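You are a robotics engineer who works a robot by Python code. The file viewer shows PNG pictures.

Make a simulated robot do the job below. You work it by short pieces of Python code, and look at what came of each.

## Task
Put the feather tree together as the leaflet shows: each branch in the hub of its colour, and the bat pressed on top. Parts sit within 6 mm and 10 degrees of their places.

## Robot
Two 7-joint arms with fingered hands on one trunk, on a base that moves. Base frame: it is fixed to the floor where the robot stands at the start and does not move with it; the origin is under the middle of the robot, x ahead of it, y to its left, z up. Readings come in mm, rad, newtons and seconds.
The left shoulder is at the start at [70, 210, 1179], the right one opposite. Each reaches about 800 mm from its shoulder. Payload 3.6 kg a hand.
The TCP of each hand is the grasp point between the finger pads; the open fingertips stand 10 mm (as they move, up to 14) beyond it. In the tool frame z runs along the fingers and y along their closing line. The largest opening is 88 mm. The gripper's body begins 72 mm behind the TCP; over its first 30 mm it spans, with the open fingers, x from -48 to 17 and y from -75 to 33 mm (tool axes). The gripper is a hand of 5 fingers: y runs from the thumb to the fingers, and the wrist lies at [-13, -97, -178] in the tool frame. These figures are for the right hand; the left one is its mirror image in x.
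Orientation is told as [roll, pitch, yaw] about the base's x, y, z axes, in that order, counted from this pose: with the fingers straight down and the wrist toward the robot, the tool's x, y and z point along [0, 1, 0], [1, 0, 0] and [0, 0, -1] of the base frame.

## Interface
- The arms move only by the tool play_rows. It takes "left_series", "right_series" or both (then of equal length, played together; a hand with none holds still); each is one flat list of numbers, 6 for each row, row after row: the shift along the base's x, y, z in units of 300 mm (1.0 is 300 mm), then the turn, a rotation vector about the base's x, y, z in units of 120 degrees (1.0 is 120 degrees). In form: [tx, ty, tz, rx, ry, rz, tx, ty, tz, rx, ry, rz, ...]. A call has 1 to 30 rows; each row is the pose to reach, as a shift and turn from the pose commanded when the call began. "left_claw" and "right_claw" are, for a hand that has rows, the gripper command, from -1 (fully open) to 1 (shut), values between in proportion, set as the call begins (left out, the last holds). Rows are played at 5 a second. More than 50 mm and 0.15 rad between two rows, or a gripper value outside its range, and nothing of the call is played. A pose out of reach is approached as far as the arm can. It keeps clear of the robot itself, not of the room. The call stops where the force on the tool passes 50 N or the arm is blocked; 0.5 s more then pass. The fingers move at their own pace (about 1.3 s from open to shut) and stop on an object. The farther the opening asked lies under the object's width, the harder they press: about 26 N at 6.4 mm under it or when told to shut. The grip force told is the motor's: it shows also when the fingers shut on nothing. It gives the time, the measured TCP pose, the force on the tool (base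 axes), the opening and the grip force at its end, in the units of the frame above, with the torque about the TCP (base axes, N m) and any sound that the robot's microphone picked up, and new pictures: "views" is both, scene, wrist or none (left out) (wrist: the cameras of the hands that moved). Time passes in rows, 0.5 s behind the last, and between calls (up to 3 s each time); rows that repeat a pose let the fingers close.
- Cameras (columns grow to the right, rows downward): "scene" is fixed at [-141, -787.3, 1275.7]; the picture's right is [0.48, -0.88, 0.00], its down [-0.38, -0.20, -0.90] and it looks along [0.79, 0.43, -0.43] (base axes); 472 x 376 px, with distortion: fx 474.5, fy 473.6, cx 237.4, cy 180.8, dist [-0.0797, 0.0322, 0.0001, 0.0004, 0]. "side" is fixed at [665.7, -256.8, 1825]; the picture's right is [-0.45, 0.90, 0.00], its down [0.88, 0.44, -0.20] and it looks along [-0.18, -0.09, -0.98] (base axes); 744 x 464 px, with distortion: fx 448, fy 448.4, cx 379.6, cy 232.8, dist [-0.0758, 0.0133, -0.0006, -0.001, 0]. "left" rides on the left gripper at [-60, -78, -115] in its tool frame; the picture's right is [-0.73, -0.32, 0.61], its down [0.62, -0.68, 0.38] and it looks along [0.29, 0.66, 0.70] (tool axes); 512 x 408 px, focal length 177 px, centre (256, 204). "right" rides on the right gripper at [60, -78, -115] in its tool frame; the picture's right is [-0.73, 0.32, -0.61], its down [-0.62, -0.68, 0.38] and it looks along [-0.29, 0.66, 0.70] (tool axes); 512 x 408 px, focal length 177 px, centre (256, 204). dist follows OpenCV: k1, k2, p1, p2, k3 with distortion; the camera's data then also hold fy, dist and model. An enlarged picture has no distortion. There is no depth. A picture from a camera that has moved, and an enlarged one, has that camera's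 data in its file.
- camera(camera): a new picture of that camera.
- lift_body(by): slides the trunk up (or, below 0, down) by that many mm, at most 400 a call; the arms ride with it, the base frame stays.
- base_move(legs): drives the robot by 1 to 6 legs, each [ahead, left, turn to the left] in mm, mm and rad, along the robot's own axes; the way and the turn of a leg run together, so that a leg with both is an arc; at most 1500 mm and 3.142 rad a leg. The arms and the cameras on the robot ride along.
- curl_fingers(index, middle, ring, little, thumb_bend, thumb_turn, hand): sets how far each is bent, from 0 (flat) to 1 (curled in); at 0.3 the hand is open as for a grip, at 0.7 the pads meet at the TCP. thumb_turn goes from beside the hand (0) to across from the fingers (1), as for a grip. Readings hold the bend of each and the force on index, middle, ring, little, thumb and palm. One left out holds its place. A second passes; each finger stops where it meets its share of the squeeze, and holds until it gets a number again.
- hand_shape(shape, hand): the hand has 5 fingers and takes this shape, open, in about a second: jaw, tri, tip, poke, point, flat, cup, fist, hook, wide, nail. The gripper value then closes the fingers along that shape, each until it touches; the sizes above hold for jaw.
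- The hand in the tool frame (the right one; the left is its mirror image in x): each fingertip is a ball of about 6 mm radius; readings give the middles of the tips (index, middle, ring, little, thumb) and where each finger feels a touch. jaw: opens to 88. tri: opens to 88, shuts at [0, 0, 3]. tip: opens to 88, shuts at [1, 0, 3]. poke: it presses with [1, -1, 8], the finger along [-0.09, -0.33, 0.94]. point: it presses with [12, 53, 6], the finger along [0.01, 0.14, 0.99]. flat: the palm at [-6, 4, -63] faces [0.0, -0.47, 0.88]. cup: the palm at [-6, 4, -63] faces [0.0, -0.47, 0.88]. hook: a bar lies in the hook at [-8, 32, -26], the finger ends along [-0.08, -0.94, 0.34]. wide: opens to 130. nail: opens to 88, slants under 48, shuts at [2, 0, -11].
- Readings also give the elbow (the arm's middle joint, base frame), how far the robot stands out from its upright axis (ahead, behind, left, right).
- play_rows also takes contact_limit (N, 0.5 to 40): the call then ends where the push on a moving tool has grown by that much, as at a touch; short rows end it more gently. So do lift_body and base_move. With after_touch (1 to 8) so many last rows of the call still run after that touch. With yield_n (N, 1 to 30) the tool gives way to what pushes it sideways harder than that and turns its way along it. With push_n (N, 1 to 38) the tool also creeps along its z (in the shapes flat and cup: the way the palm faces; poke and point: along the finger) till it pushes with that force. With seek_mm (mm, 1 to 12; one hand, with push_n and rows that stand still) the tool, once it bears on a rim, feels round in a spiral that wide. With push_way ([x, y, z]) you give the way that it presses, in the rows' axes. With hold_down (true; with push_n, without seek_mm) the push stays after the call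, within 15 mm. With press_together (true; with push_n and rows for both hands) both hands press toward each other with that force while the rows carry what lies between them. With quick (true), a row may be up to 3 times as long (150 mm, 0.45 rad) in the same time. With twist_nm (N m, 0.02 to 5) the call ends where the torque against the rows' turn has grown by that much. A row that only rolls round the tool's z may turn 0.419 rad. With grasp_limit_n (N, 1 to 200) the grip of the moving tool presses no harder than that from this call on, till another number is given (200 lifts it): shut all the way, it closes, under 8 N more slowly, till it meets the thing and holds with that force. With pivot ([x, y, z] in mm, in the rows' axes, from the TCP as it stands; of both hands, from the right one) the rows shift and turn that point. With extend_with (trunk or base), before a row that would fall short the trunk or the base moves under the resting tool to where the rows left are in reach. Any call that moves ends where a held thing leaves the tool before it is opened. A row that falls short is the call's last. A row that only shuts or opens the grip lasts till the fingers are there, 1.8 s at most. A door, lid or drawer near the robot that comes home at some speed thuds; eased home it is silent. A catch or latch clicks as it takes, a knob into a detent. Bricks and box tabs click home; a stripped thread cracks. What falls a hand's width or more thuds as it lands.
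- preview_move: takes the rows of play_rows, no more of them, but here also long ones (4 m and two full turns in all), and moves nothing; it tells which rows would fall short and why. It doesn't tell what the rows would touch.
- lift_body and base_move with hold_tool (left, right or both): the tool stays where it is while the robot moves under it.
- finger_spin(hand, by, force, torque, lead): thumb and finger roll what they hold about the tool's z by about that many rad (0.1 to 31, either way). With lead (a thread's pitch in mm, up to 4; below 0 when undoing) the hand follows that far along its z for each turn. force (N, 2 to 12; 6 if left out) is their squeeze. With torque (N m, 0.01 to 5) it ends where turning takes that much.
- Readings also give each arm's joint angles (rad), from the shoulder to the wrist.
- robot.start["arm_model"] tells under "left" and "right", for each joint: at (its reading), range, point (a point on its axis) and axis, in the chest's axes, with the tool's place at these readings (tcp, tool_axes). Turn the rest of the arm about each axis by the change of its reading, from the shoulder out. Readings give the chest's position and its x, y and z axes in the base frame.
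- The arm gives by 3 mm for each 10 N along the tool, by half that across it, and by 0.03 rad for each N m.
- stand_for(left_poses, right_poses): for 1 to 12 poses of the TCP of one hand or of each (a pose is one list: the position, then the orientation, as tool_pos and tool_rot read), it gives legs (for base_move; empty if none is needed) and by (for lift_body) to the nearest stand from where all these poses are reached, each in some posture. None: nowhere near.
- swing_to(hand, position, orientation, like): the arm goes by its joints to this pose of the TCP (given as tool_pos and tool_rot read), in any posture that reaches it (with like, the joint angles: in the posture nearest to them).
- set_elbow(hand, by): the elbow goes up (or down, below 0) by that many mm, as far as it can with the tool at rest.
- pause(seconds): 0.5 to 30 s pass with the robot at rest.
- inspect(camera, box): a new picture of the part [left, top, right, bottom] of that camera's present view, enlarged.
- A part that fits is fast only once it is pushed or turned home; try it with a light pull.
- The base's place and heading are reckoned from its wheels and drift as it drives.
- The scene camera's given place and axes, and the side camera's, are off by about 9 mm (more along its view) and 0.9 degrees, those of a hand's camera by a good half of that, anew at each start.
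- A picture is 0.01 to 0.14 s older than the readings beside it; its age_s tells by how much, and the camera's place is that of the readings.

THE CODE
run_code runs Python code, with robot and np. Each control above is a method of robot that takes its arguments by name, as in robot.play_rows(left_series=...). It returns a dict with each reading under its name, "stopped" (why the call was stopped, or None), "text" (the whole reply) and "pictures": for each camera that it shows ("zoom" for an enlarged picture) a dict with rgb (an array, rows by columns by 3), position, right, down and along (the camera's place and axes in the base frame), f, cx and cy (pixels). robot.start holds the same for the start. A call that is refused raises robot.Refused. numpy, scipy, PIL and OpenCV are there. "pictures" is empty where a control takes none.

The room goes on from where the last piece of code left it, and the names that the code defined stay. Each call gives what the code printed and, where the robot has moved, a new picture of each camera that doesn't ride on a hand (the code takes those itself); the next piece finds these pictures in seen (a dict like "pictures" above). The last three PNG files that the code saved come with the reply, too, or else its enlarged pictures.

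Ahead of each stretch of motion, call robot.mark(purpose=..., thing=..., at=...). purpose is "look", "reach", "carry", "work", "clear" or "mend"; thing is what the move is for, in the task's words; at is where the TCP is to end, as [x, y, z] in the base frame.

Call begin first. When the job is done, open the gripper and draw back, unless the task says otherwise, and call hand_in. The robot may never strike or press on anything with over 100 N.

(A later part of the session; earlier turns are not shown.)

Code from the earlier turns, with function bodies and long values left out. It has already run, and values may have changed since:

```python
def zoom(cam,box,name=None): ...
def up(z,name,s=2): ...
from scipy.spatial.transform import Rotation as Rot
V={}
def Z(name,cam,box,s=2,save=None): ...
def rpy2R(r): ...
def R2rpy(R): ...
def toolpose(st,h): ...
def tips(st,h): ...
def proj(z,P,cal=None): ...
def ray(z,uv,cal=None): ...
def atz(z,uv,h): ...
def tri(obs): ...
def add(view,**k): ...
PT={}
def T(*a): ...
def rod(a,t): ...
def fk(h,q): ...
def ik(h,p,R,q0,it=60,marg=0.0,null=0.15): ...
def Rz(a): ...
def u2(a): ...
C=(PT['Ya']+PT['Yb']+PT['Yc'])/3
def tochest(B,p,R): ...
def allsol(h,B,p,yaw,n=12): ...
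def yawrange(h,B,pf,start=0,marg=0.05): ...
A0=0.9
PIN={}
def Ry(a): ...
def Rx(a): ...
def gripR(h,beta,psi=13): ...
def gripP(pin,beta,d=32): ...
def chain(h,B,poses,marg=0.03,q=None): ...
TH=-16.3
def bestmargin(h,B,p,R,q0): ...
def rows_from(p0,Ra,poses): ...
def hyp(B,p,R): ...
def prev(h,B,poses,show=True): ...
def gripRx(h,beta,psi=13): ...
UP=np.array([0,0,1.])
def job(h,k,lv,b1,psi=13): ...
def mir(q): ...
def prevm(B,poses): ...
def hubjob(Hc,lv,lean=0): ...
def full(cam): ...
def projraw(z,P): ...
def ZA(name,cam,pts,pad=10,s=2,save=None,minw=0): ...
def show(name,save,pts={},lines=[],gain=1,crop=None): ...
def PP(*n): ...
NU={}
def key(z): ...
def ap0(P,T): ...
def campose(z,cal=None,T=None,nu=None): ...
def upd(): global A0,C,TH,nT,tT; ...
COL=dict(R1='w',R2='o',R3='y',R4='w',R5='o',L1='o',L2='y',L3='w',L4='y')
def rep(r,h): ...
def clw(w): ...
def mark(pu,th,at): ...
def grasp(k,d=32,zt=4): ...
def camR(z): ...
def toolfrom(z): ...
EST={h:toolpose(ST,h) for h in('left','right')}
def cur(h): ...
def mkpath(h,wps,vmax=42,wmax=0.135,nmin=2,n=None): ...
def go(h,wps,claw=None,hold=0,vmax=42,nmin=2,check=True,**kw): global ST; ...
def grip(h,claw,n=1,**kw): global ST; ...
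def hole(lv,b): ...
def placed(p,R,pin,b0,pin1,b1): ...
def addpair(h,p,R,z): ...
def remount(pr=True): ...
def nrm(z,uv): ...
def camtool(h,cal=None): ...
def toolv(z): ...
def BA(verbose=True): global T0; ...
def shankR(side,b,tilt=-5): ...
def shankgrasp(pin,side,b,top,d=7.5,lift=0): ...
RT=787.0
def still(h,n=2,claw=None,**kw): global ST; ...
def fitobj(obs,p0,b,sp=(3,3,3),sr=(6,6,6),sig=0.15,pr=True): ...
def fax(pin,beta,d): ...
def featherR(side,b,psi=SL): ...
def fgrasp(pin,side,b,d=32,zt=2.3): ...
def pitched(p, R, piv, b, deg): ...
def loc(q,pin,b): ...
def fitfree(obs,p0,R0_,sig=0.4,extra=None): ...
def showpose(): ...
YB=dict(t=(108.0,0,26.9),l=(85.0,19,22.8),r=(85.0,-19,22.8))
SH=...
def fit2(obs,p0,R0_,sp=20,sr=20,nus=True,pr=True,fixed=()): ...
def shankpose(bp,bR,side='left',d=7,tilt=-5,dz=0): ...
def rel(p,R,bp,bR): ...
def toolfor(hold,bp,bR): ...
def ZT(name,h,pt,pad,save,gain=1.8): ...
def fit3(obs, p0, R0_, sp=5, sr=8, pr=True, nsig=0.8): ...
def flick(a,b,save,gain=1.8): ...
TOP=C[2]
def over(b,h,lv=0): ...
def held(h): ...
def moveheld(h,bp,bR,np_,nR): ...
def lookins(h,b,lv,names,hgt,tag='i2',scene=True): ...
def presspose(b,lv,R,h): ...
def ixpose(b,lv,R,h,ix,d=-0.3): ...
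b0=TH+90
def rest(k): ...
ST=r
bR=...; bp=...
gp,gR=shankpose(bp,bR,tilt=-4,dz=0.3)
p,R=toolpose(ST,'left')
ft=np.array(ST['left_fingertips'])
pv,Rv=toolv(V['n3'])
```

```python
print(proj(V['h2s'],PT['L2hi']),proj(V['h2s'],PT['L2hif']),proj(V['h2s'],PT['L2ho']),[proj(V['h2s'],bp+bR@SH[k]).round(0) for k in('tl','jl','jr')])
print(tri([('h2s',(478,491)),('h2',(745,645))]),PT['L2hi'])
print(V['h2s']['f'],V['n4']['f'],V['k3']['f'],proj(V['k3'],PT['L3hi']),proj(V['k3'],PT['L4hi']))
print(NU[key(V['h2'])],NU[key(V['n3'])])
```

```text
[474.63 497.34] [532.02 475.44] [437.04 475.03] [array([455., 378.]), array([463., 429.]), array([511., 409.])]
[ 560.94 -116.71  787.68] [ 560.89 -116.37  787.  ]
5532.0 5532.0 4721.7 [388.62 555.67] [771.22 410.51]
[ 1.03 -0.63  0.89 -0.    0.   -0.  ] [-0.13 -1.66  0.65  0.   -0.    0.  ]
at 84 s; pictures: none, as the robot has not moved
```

```python
p,R=cur('left')
r=go('left',[(p+bR@np.array([1.2,-1.9,-2.3]),R)],nmin=2)
r=still('left',2,claw=1,grasp_limit_n=8)
ZT('n3','left',(-5,0,8),36,'a.png')
ZA('n4','scene',[bp],16,2); show('n4','b.png',gain=1.6)
```

```text
left t 85.1 pos [ 565.3 -105.6  798.2] rot [ -3.2  -5.8 -15.5] F [0.1, -0.4, 0.1] Tq [0.01, 0.0, -0.04] w 15.8 g 0.0 ff [0.0, 0.0, 0.0, 0.0, 0.0, 0.0] q [1.33, 1.215, -2.08, 2.107, 0.124, -0.794, 1.693]  
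   > left joints allow a turn about the tool's z of: [0.698, -1.571]
   rows 2 reading-target [-3.   0.5  1.8] [ 0.04 -0.16 -0.12]
left t 87.0 pos [ 565.4 -105.7  798. ] rot [ -3.   -5.8 -15.5] F [0.7, -1.4, -0.3] Tq [0.0, 0.02, 0.03] w 1.3 g 7.8 ff [4.1, 3.3, 0.0, 0.0, 6.7, 0.1] q [1.33, 1.215, -2.08, 2.105, 0.124, -0.792, 1.693]  
   > left joints allow a turn about the tool's z of: [0.698, -1.571]
   tips [[-6.7, 6.0, 3.4], [7.9, 6.2, 2.9], [21.2, -6.0, -51.9], [30.1, -6.4, -56.6], [-0.4, -7.0, 1.7]] touch [[-7.2, 2.1, 3.8], [7.7, 1.7, 2.5], None, None, [-0.1, -2.7, 1.8]] meanF [0.77, -0.13, 0.09]
at 87 s; pictures: scene, side, a.png, b.png
```

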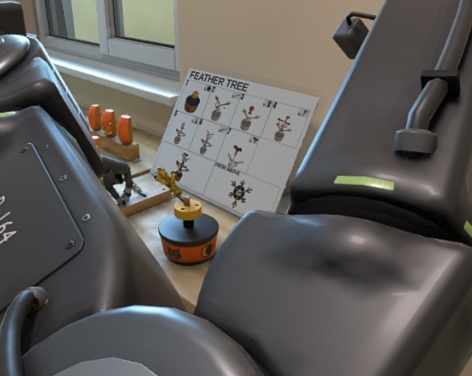

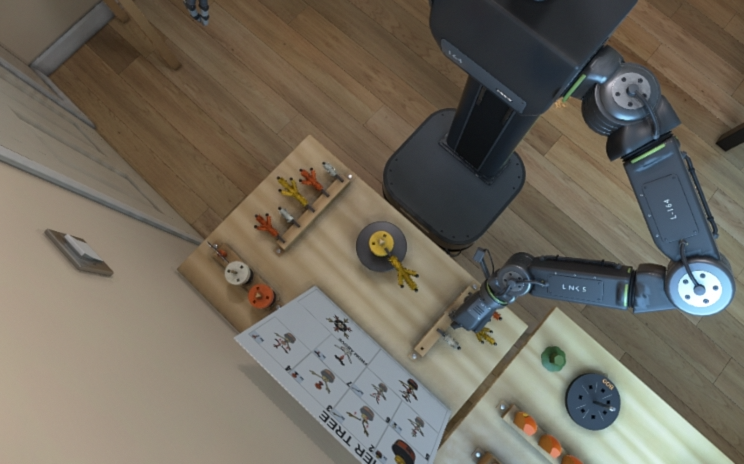

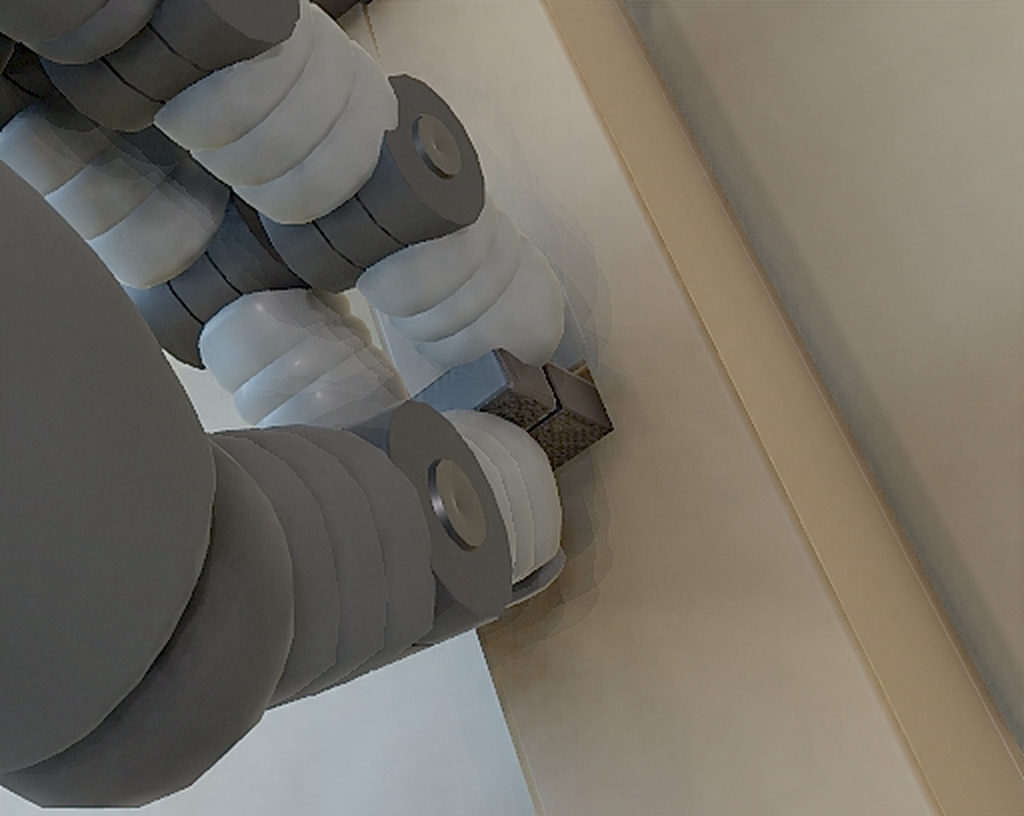

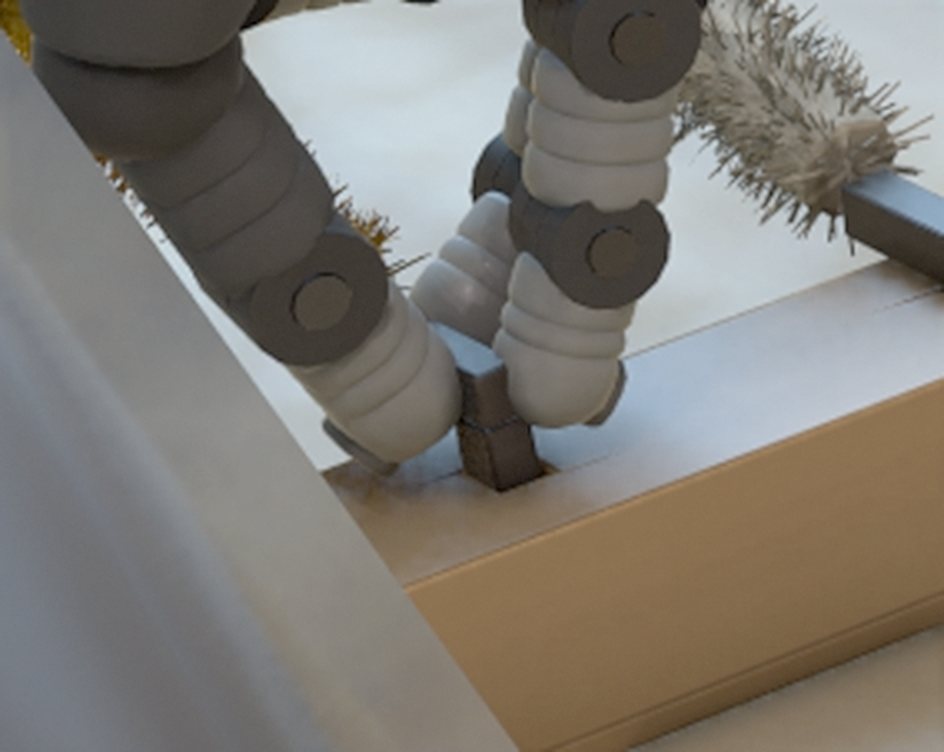

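```python
def gripok(r,h):
    t=r.get(h+'_touch'); f=r[h+'_fingertips']
    if not t or any(t[i] is None for i in(0,1,4)): print('touch',t); return False
    dz=[round(t[i][2]-f[i][2],1) for i in(0,1,4)]; print('touch-tip z',dz); return max(abs(np.array(dz)))<1.6
p,R=cur('left'); b1=-60+A0
HOLD=(np.array([-7.2,-0.8,1.0]),R.T@bR@Rx(1.0))
pt,Rt=toolfor(HOLD,over(b1,8),Rz(b1))
mark('carry','yellow branch',pt-18*UP)
r=go('left',[(p+np.array([0.6,0,3]),R,3),(p+np.array([0.6,0,15]),R,5)],contact_limit=3)
if gripok(r,'left') and not r['stopped']:
    p,R=cur('left')
    r=go('left',[(p+np.array([-3,-8,70]),Rz(-15)@R),(np.array([545,-215,955]),Rz(-68)@R),(pt+np.array([4,0,42]),Rz(8)@Rt),(pt,Rt,16)])
    gripok(r,'left')
    bq,bRq=lookins('left',b1,0,['Ya','Yb','Yc'],8)
    ZA('i2t','side',[C,bq+bRq@YB['t']],22,1); show('i2t','c.png',gain=1.2)
```

```text
left t 88.6 pos [ 567.1 -106.3  813. ] rot [ -3.2  -5.8 -15.5] F [-0.2, -1.0, -1.0] Tq [0.0, -0.02, -0.06] w 1.1 g 7.9 ff [3.6, 2.9, 0.0, 0.0, 6.4, 0.0] q [1.365, 1.239, -2.073, 2.136, 0.178, -0.801, 1.644]  
   > left joints allow a turn about the tool's z of: [0.698, -1.571]
   rows 6 reading-target [-1.8 -0.2  1.6] [-0.03 -0.2  -0.07]
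touch-tip z [-0.9, 0.8, 0.5]
left t 93.5 pos [ 519.  -347.2  897.8] rot [  -0.3   -5.1 -148.3] F [0.0, -0.4, -0.4] Tq [-0.01, 0.0, 0.01] w 0.4 g 7.8 ff [3.7, 3.2, 0.0, 0.1, 6.8, 0.0] q [1.489, 0.415, -1.801, 1.337, 2.327, -1.25, -1.623]  
   > left joints allow a turn about the tool's z of: [0.524, -1.047]
   rows 22 reading-target [-0.8  0.1  2.5] [0.19 0.23 0.55]
touch-tip z [1.6, 0.9, 0.8]
at 94 s; pictures: scene, side, b.png, a.png, c.png
```

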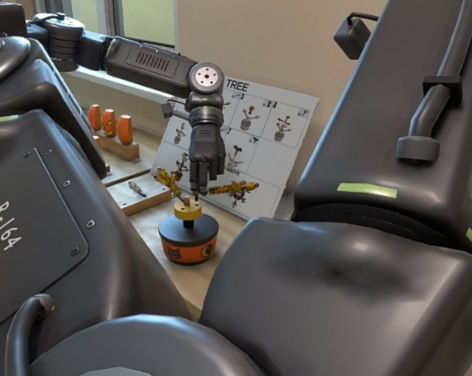

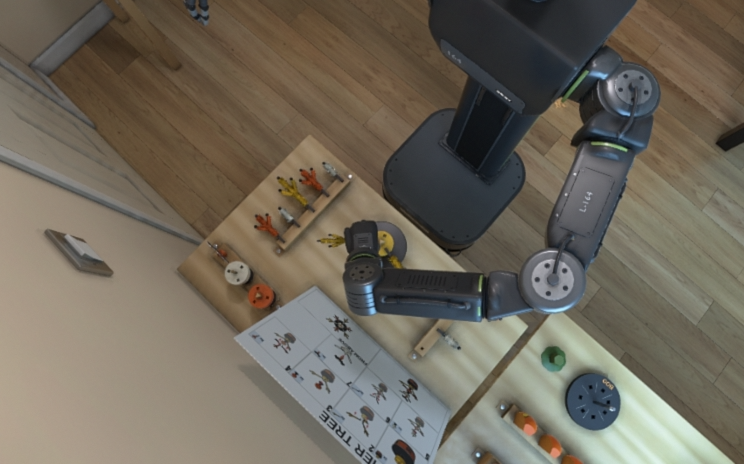

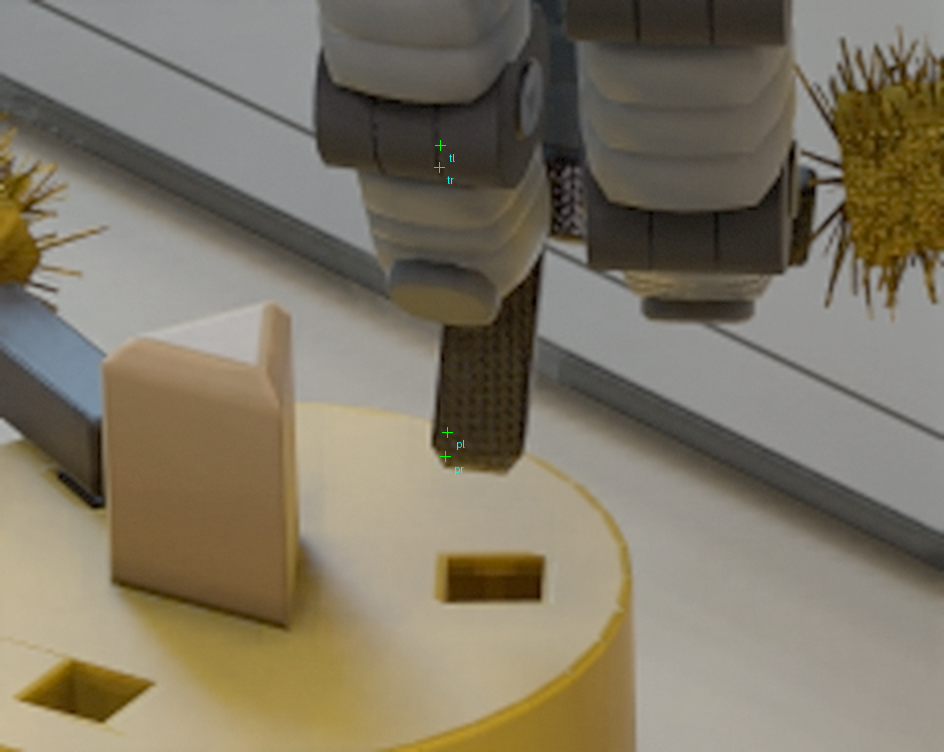

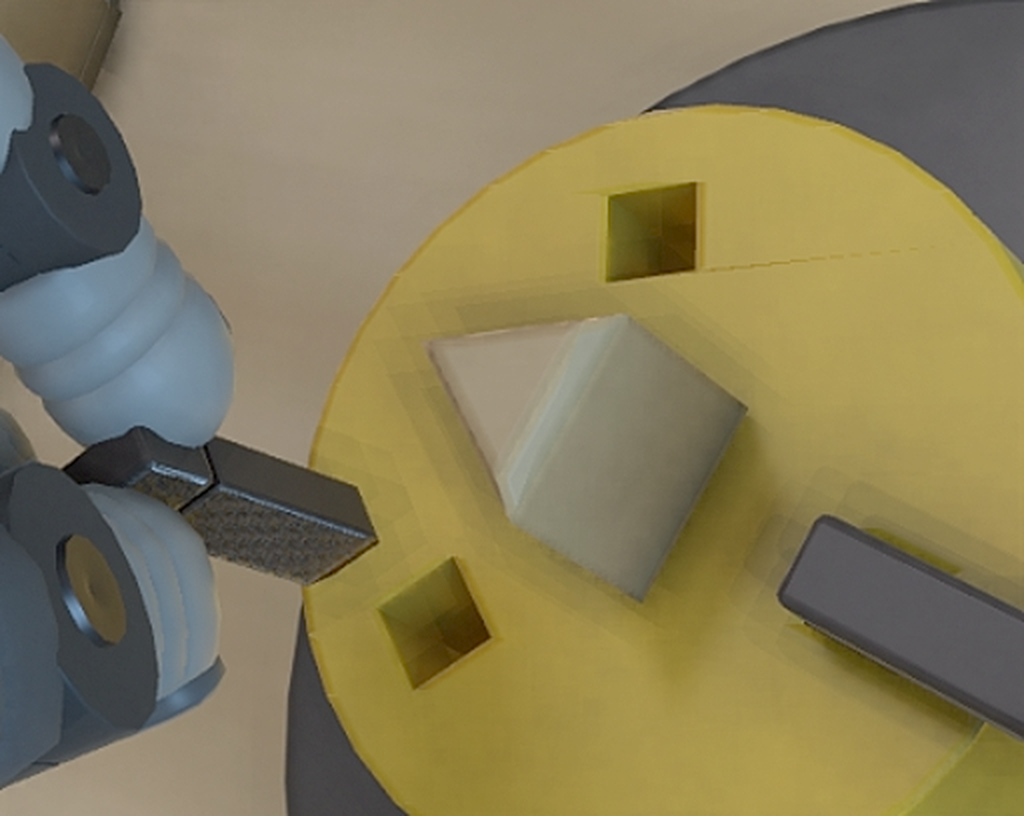

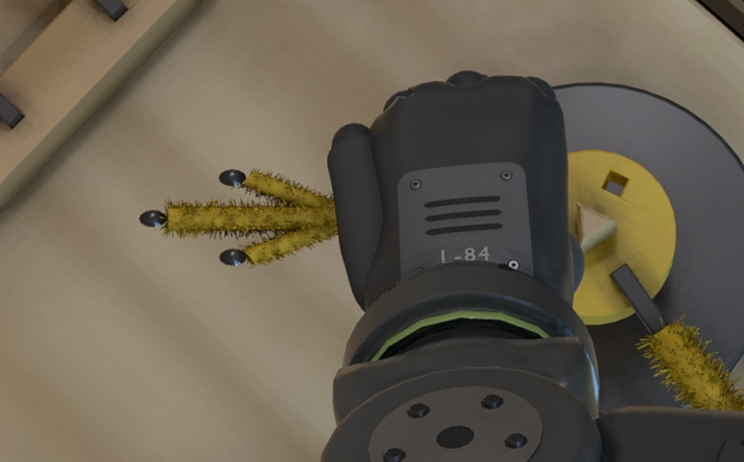

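```python
import inspect as _i
obs=[('i2','Ya',(652,232),0.3),('i2','Yb',(436,622),0.3),('i2','tr',(140,426),0.3),('i2','tl',(152,465),0.4),('i2','jr',(208,440),0.3),('i2','jl',(215,483),0.3),('i2','jol',(181,510),0.3),('i2','pr',(357,487)),('i2','pl',(377,541)),('i2','pol',(308,585)),
('i2s','pr',(433,446),0.6),('i2s','por',(525,450),0.6),('i2s','cr',(448,469),0.6),('i2s','jor',(546,250),0.8),
('i2t','t',(152,219),1.5),('i2t','r',(232,178),1.5),('i2t','l',(233,257),1.5)]
bp,bR=fit3(obs,bq,bRq)
print(over(b1,8),b1)
show('i2','a.png',{k:bp+bR@(np.array(SH[k])*[1,.63,1]) for k in('tl','tr','pl','pr','pol','jr','jl','pt')}|{'Ya':PT['Ya'],'Yb':PT['Yb']},gain=1.5)
show('i2s','b.png',{k:bp+bR@(np.array(SH[k])*[1,.63,1]) for k in('tl','tr','pl','pr','por','jor','pt')},gain=1.6)
print(toolv(V['i2'])[0],cur('left')[0])
```

```text
origin [ 516.29 -342.49  895.47] tip [ 514.33 -341.56  875.79] yaw,pitch(tip down),roll [-62.83   5.02  -3.82] narrow 0.61 sd [0.25 0.3  0.28 0.71 0.63 0.57] 
  res/sig [ 0.  -0.2 -0.2 -0.3  1.3 -1.8  1.5 -0.4 -0.6 -0.9  1.4 -0.  -5.   4.1  0.3  1.4 -0.2 -1.1  1.  -0.9  0.4  0.3 -0.3  0.7  0.1  0.2 -0.7 -1.1  0.1
 -0.1  0.1  0.   0.   0. ]
[ 516.7  -340.75  894.23] -58.917957860649175
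[ 518.26 -348.31  898.  ] [ 519.8  -347.28  895.3 ]
at 94 s; pictures: a.png, b.png
```

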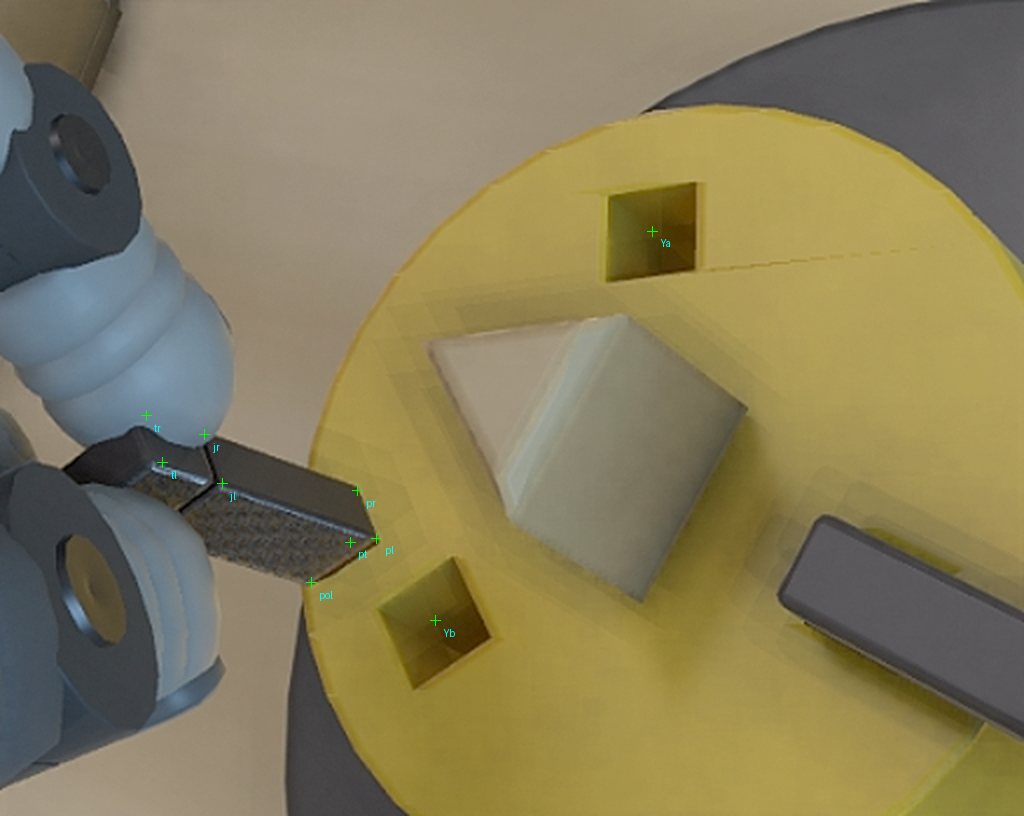

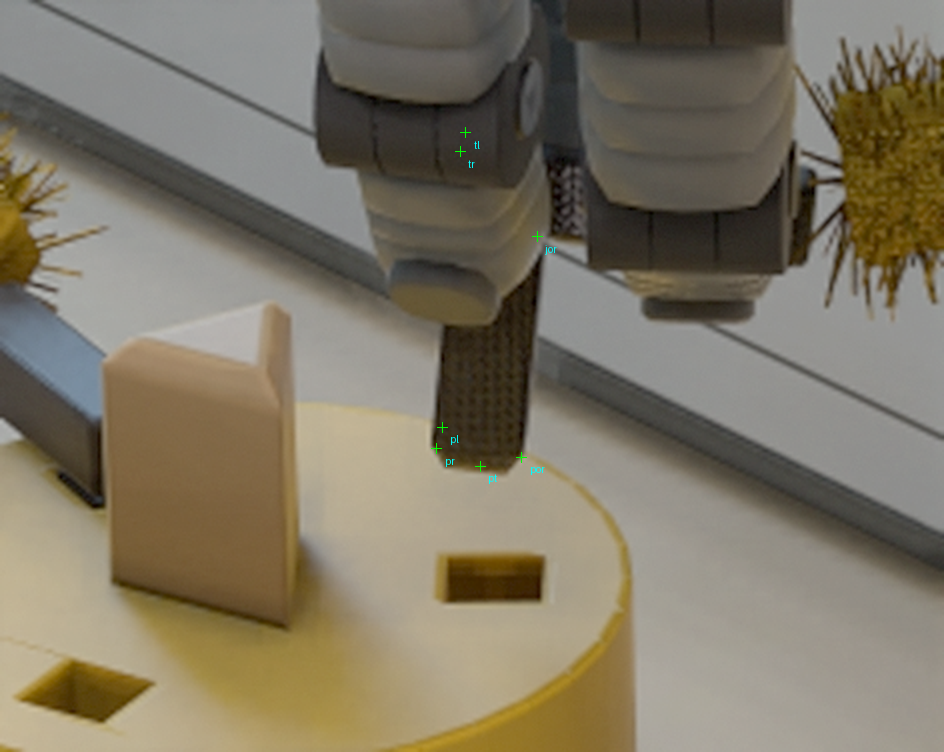

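```python
EST['left']=(toolv(V['i2'])[0],cur('left')[1])
p,R=moveheld('left',bp,bR,over(b1,2.2),Rz(b1))
mark('carry','yellow branch',p-[0,0,11])
r=go('left',[(p,R,4)],hold=1)
gripok(r,'left')
bq,bRq=lookins('left',b1,0,['Ya','Yb'],2.2)
z=ZA('i2t','side',[bq+bRq@YB['t'],bq+bRq@YB['l'],bq+bRq@YB['r']],20,1)
show('i2t','c.png',{k:bq+bRq@YB[k] for k in YB})
```

```text
left t 94.9 pos [ 518.7 -345.7  891.6] rot [   5.2   -1.6 -145.2] F [-0.3, -0.1, 0.3] Tq [0.01, 0.0, 0.0] w 0.6 g 7.7 ff [4.1, 3.0, 0.0, 0.0, 7.0, 0.0] q [1.499, 0.49, -1.813, 1.485, 2.232, -1.082, -1.562]  
   > left joints allow a turn about the tool's z of: [1.571, -0.873]
   rows 3 reading-target [-0.1  0.6  0.2] [0.03 0.13 0.28]
touch-tip z [-0.3, 0.8, 0.8]
at 95 s; pictures: scene, side, b.png, a.png, c.png
```

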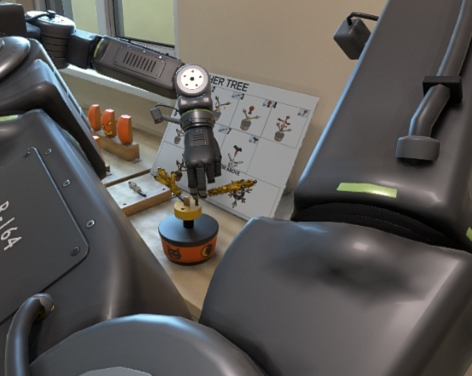

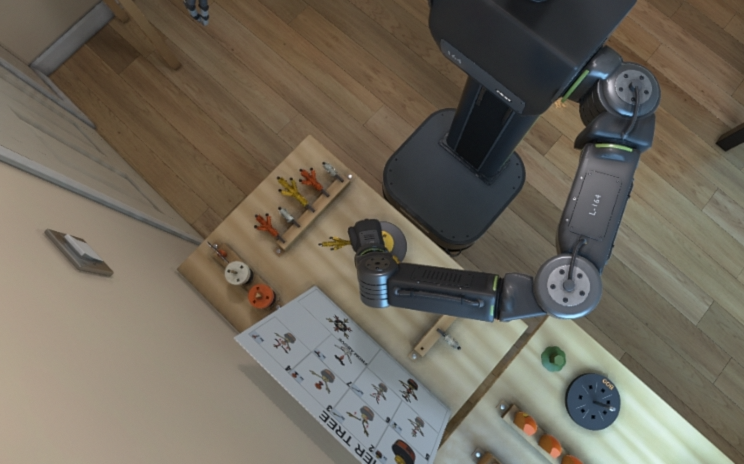

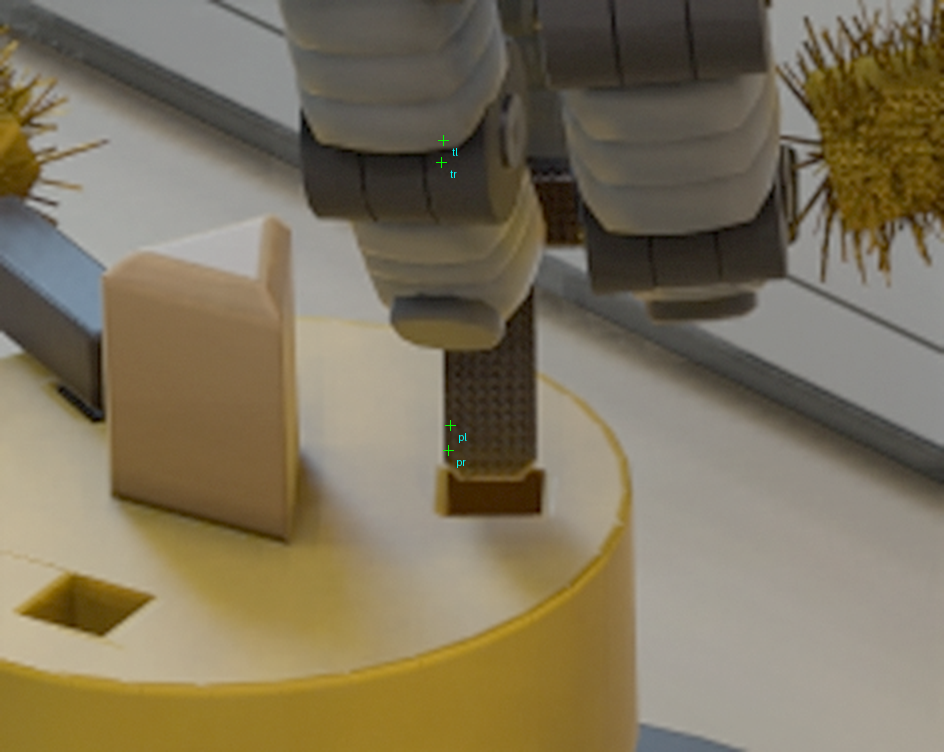

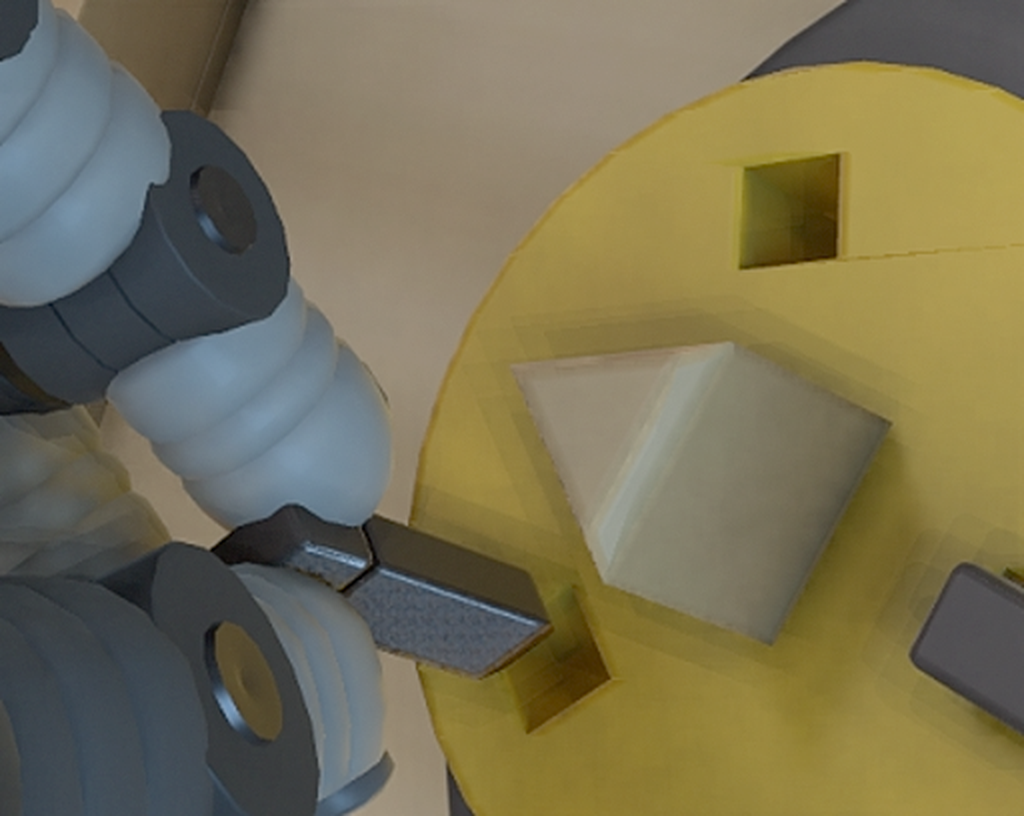

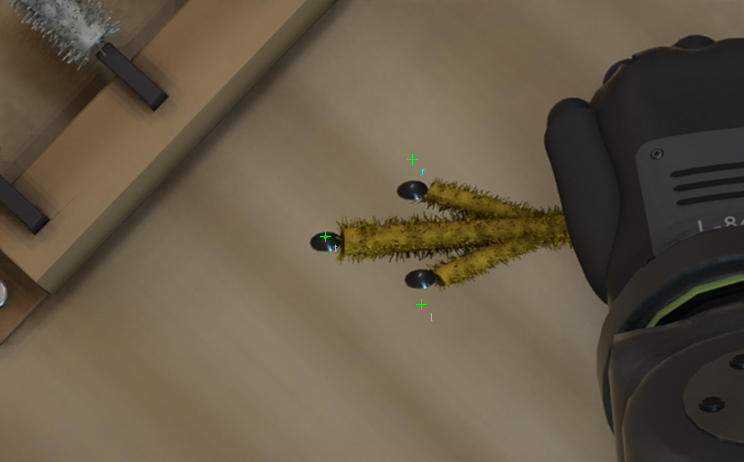

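```python
obs=[('i2','Ya',(793,212),0.3),('i2','Yb',(551,663),0.3),('i2','tr',(290,506),0.6),('i2','jr',(363,523),0.3),('i2','jl',(374,566),0.3),('i2','jol',(341,593),0.3),('i2','pr',(530,572)),('i2','pl',(551,628)),('i2','pol',(481,678)),
('i2s','pr',(443,462),0.4),('i2s','por',(537,465),0.4),('i2s','cr',(456,478),0.4),
('i2t','t',(325,242),1.5),('i2t','r',(412,190),1.5),('i2t','l',(420,279),1.5)]
bp,bR=fit3(obs,bq,bRq)
print(over(b1,2.2),loc(bp+bR@SH['pt'],hole(0,b1),b1), proj(V['i2s'],PT['Yb']),proj(V['i2s'],np.r_[hole(0,b1)[:2],TOP]),PT['Yb'])
print(toolv(V['i2'])[0],cur('left')[0])
```

```text
origin [ 515.33 -341.15  888.2 ] tip [ 515.44 -341.34  868.4 ] yaw,pitch(tip down),roll [-57.44  -0.63  -0.01] narrow 0.6 sd [0.26 0.3  0.22 0.84 0.72 0.62] 
  res/sig [-0.2  0.  -0.1 -0.5  1.1 -1.3  0.4 -1.9  2.  -0.6 -5.1  4.4  0.5  1.   0.6 -1.1  0.1 -0.6  0.5  0.3 -0.9 -0.7  0.7  0.8  0.6 -0.2  0.6  0.1  0.6
 -0.2]
[ 516.7  -340.75  888.43] [-0.14 -1.38 -1.53] [493.14 490.81] [493.45 490.61] [ 516.67 -340.74  866.42]
[ 517.77 -347.63  890.58] [ 518.75 -346.31  891.41]
at 95 s; pictures: none, as the robot has not moved
```

```python
p,R=cur('left'); s=1.2*u2(b1+90)+0.1*u2(b1); R2=Rz(-0.8)@R
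p1=p+s
mark('carry','yellow branch',p1-[0,0,12.5])
r=go('left',[(p1-[0,0,0.3],R2,1.2),(p1-[0,0,12.5],R2,3)],contact_limit=4)
gripok(r,'left')
bq,bRq=lookins('left',b1,0,['Ya','Yb'],-10)
```

```text
left t 96.7 pos [ 519.8 -345.4  878.3] rot [   5.1   -1.7 -146.1] F [-0.5, 0.4, 0.0] Tq [0.02, 0.04, -0.01] w 0.6 g 8.0 ff [3.9, 3.2, 0.0, 0.0, 7.0, 0.1] q [1.471, 0.478, -1.812, 1.456, 2.224, -1.091, -1.592]  
   > left joints allow a turn about the tool's z of: [1.571, -1.047]
   rows 7 reading-target [-0.   0.4 -0.6] [0.05 0.21 0.16]
touch-tip z [0.8, 0.9, 1.9]
at 97 s; pictures: scene, side, b.png, a.png
```

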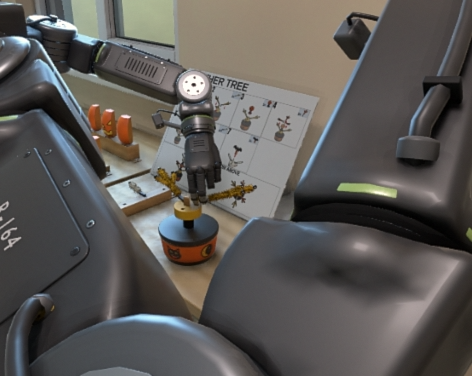

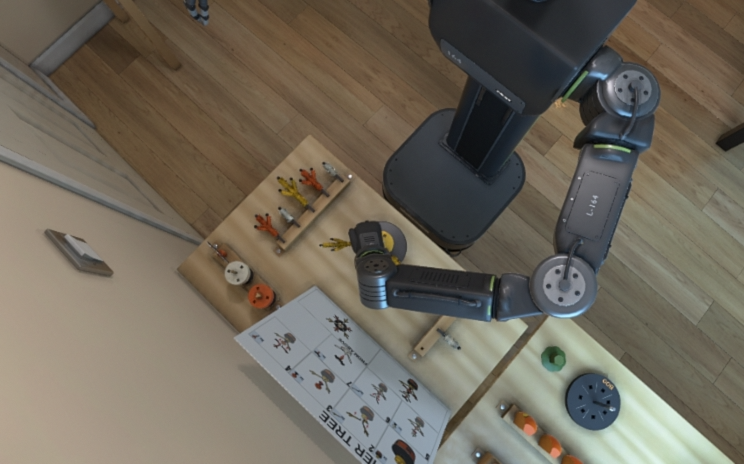

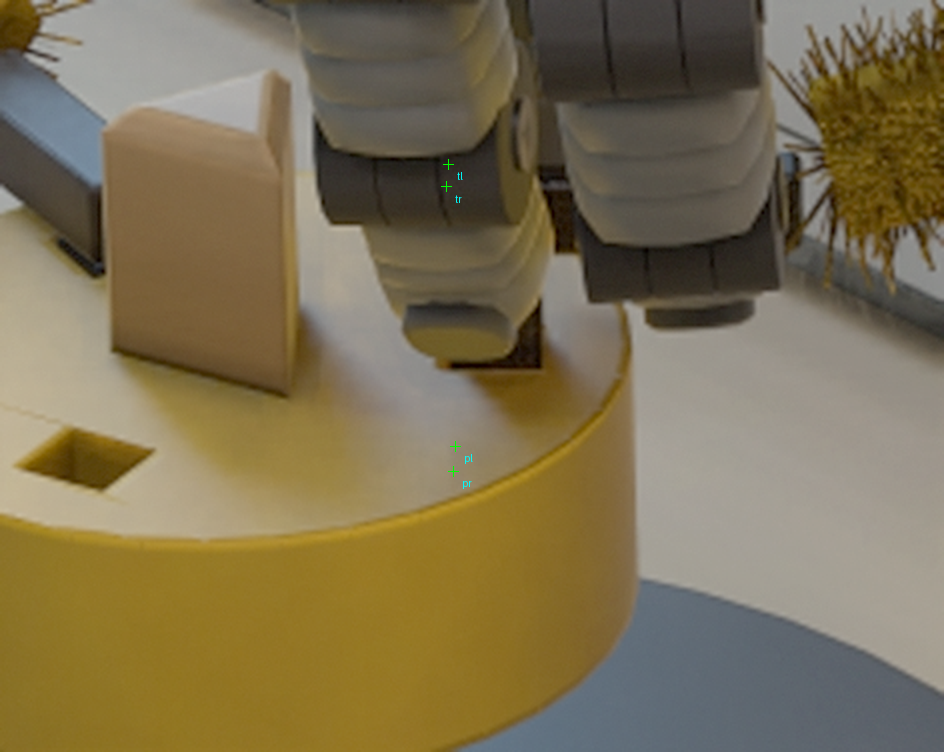

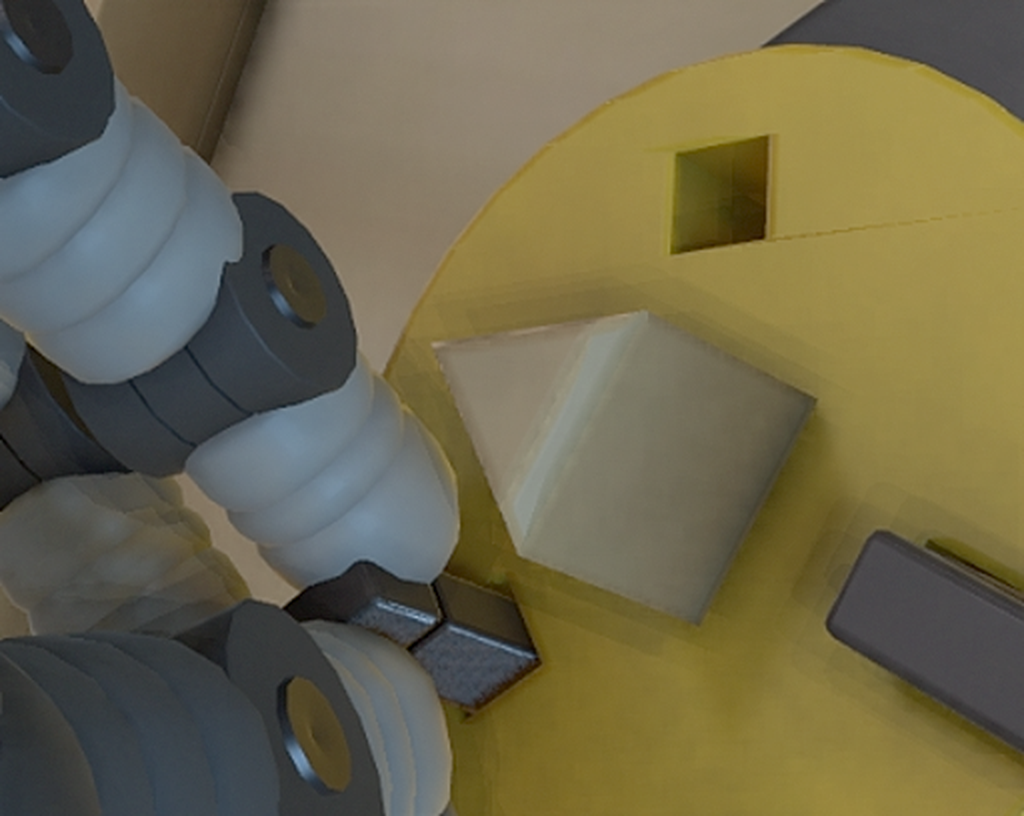

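```python
def pressR(b,side,pit=-14): return Rz(b)@Ry(pit)@(np.diag([1,-1,-1.]) if side=='left' else np.diag([-1,1,-1.]))@Rx(-4)
def presshome(h,b,lv,side,thing,ix=None,pit=-14,off=np.zeros(3),h0=21.5,h1=10.0):
    if ix is None: ix=np.array([-7 if h=='left' else 7,2.8,3.3])
    p,R=cur(h); R4=pressR(b,side,pit)
    pa=ixpose(b,lv,R4,h0+1.5,ix)+off; pb=ixpose(b,lv,R4,h1,ix)+off
    Rm=Rot.from_rotvec(0.4*Rot.from_matrix(R4@R.T).as_rotvec()).as_matrix()@R
    mark('work',thing,pb)
    go(h,[(p+[0,0,0.3],R,0.3),(p+[0,0,8],R,8),(pa,R4,8)],claw=clw(12))
    return go(h,[(ixpose(b,lv,R4,h0,ix)+off,R4,1.5),(pb,R4,3)],claw=1,contact_limit=4)
off=np.array(ST['left_tool_pos'])-toolv(V['i2'])[0]; print(off, cur('left')[0]-toolv(V['i2'])[0])
print(ixpose(b1,0,pressR(b1,'left'),23,np.array([-7,2.8,3.3])),cur('left')[0])
r=presshome('left',b1,0,'left','yellow branch',off=np.array([0.8,1.0,0.3]))
bq,bRq=lookins('left',b1,0,['Ya','Yb'],-16.1)
print(r['left_fingertips'],r.get('left_touch'))
```

```text
[ 0.41 -0.34  0.14] [ 0.44 -0.72  0.75]
[ 522.25 -344.11  894.13] [ 519.83 -345.78  878.91]
left t 99.1 pos [ 522.4 -341.9  893.5] rot [  13.8   -4.  -149.9] F [0.0, 0.0, -0.1] Tq [0.02, 0.03, 0.02] w 11.1 g 0.1 ff [0.0, 0.0, 0.0, 0.0, 0.1, 0.0] q [1.459, 0.564, -1.766, 1.531, 2.246, -1.045, -1.738]  
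   > left joints allow a turn about the tool's z of: [1.92, -1.047]
   rows 5 reading-target [-0.6  1.2 -0.9] [ 0.16  0.18 -0.01]
left t 101.6 pos [ 522.  -342.3  882.2] rot [  13.8   -4.  -149.9] F [-0.2, 1.2, 3.0] Tq [-0.01, 0.05, 0.01] w 0.0 g 7.4 ff [0.0, 0.0, 0.0, 0.1, 0.0, 0.0] q [1.433, 0.559, -1.765, 1.513, 2.236, -1.04, -1.756]  
   > left joints allow a turn about the tool's z of: [1.92, -1.222]
   rows 7 reading-target [-1.   0.8  0.8] [ 0.16  0.17 -0.07]
[[-7.1, 2.0, 2.5], [6.9, 1.5, 2.9], [21.6, -5.1, -48.1], [30.2, -6.9, -53.3], [-0.1, -3.8, 3.1]] None
at 103 s; pictures: scene, side, b.png, a.png
```

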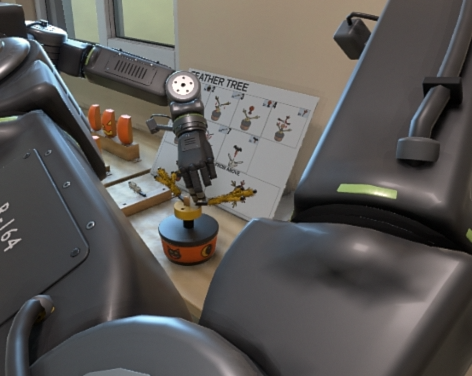

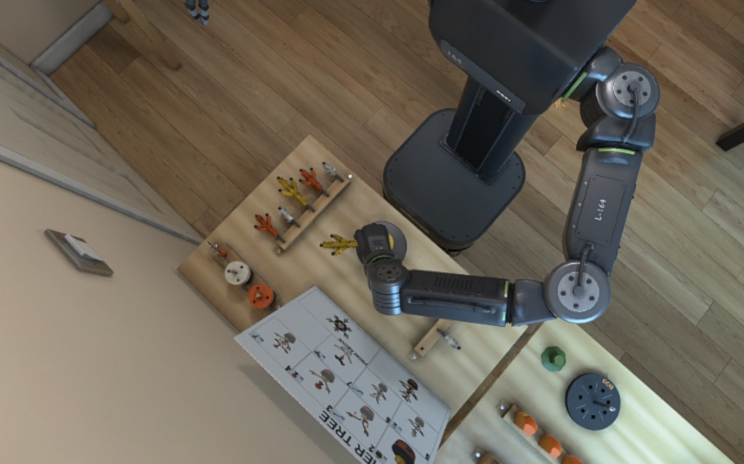

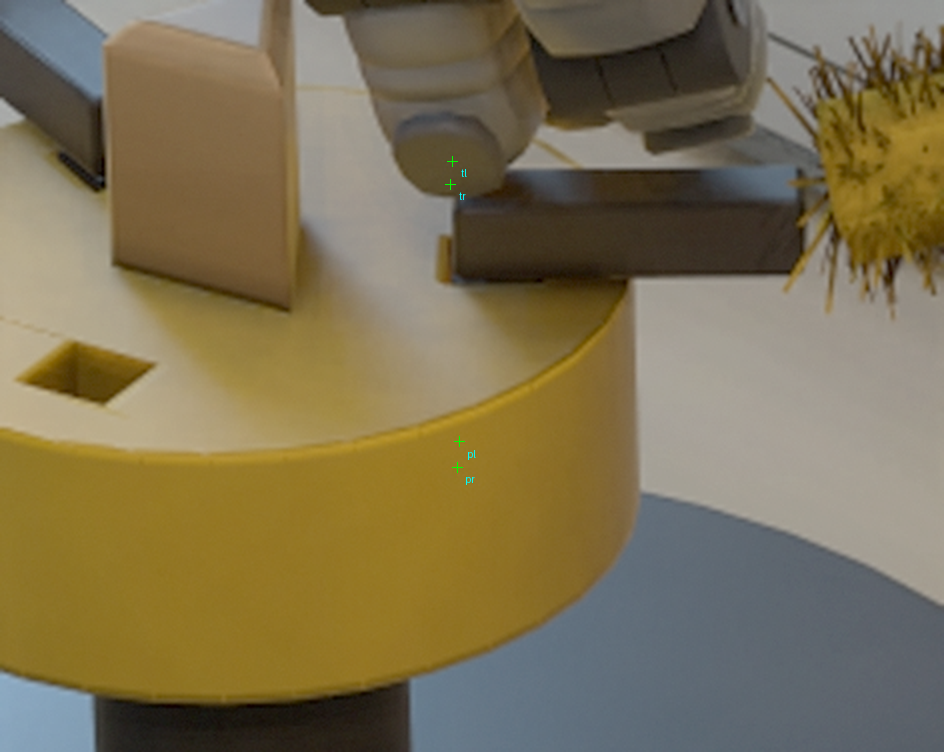

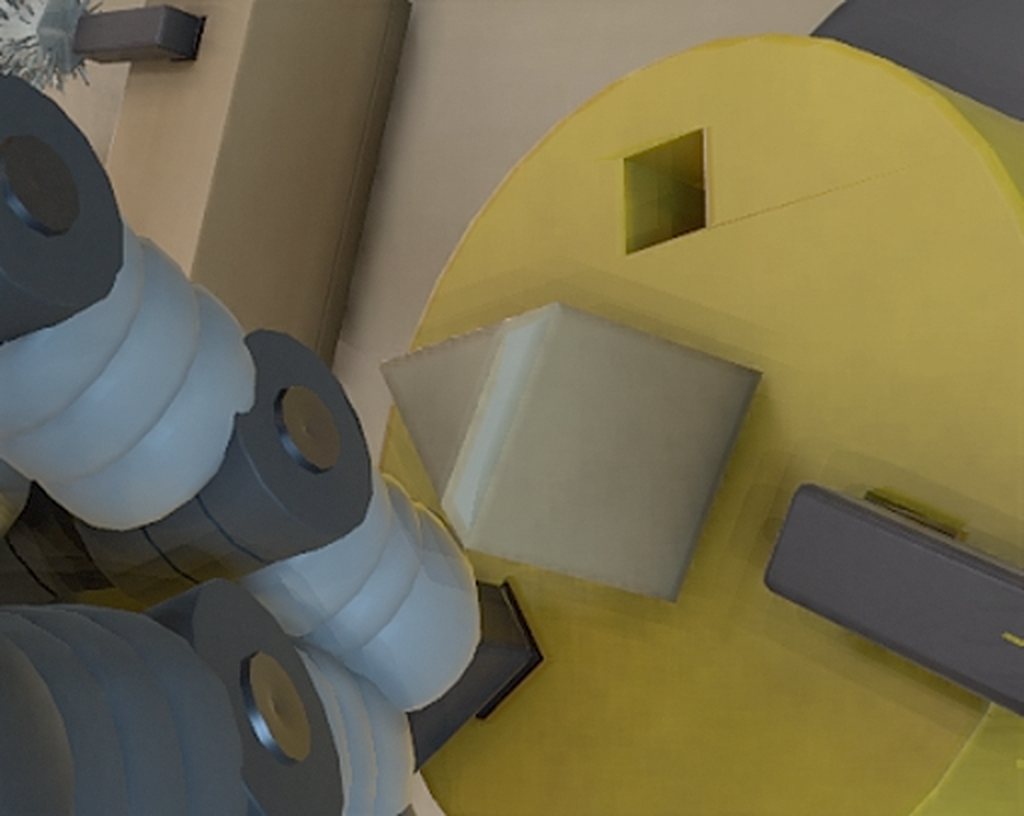

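```python
def fax(pin,beta,d): return pin+d*u2(beta)+(5.0+(d-32.5)*0.228)*UP
def bdir(k): return TH+(90 if k[0]=='L' else -90)
def prev(h,wps,**kw):
    Y=mkpath(h,wps,**kw); t=robot.preview_move(**{h+'_series':[float(v) for v in Y.ravel()]})['text']; print(len(Y),t.split('\n')[0][:600]); return Y
k='R3'; b=bdir(k); pg,Rg=fgrasp(PIN[k],'right',b,32)
print(pg,np.degrees(R2rpy(Rg)))
p,R=cur('left')
def slerp(Ra,Rb,t): return Rot.from_rotvec(t*Rot.from_matrix(Rb@Ra.T).as_rotvec()).as_matrix()@Ra
wps=[(p+[0,0,30],R,20),(np.array([512,-400,935.]),slerp(R,Rg,0.35)),(np.array([494,-510,890.]),slerp(R,Rg,0.85)),(pg-22*Rg[:,2],Rg,25)]
Y=prev('left',wps)
print(robot.start['arm_model']['left'])
```

```text
[ 489.37 -540.26  797.65] [-12.83  -3.9  -15.03]
26 every row is in reach
{'at': [1.92021, 0.2899, -1.64672, 1.55998, 1.28439, -1.41127, 1.30498], 'range': [[-1.15192, 2.96706], [-0.40143, 2.56563], [-2.56563, 2.56563], [0.03491, 2.51327], [-2.86234, 2.86234], [-1.41372, 1.41372], [-3.00197, 3.00197]], 'point': [[67.6, 144.2, 0.1], [67.6, 212.1, 0.0], [150.4, 238.5, 30.3], [352.2, 272.2, 101.9], [406.5, 192.0, 114.4], [466.6, 3.5, 120.7], [499.8, 3.4, 76.9]], 'axis': [[0.0, -1.0, 0.0016], [-0.3443, 0.0015, 0.9389], [-0.8997, -0.2863, -0.3295], [0.3229, 0.0712, -0.9437], [-0.3034, 0.9523, -0.032], [-0.7687, -0.2644, -0.5824], [-0.6041, 0.001, 0.7969]], 'slides': [False, False, False, False, False, False, False], 'tcp': [564.0, -9.4, -56.8], 'tool_axes': [[-0.0008, 1.0, -0.0019], [1.0, 0.0008, 0.0029], [0.0029, -0.0019, -1.0]]}
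at 105 s; pictures: scene, side
```

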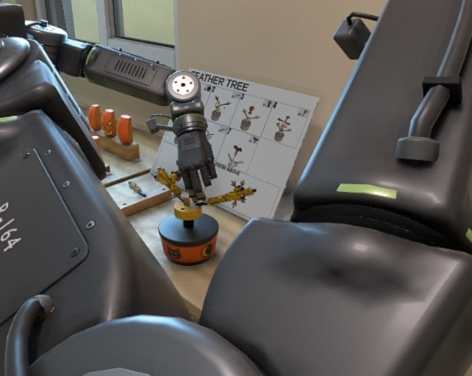

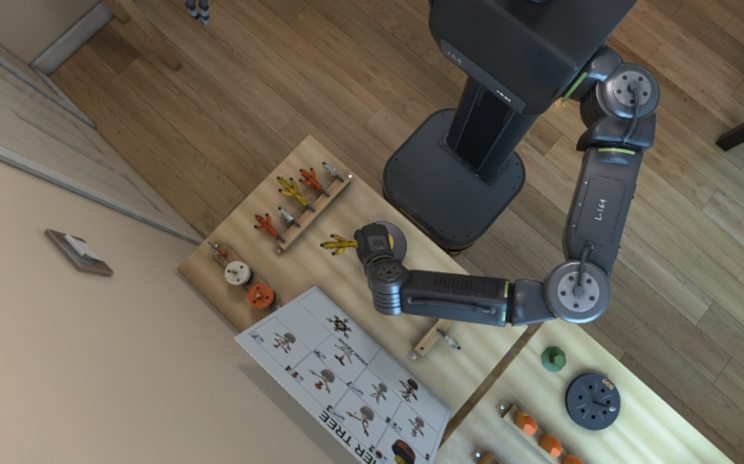

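```python
mark('reach','yellow branch',pg)
r=go('left',wps,claw=clw(22),hold=1)
def lookrack(h,k,tag='h1',pad=14,scene=False):
    b=bdir(k); pts=[PT[k+'hi'],PT[k+'ho'],PT[k+'hof'],fax(PIN[k],b,55),tips(ST,h)[0],tips(ST,h)[4]]
    ZA(tag,h,pts,pad,2)
    bp,bR=rest(k)
    show(tag,'a.png',{n:PT[k+n] for n in('hi','ho','hif','hof')}|{n:bp+bR@SH[n] for n in('tl','tr','fl','fr')}|{'g':fax(PIN[k],b,32)},gain=1.5)
lookrack('left','R3')
z=full('left'); V['h1f']=z; z['ep']=1; z['s']=2; show('h1f','b.png',gain=1.3)
```

```text
left t 111.8 pos [ 489.4 -532.1  819.6] rot [-12.7  -3.8 -14.8] F [0.2, 0.5, 0.5] Tq [-0.04, 0.0, 0.02] w 21.8 g 0.1 ff [0.0, 0.1, 0.0, 0.1, 0.0, 0.0] q [1.086, -0.016, -1.665, 1.463, 0.347, -1.281, 1.775]  
   > left joints allow a turn about the tool's z of: [2.443, -0.873]
   rows 27 reading-target [0.2 3.1 0.5] [0.12 0.03 0.2 ]
at 112 s; pictures: scene, side, a.png, b.png
```

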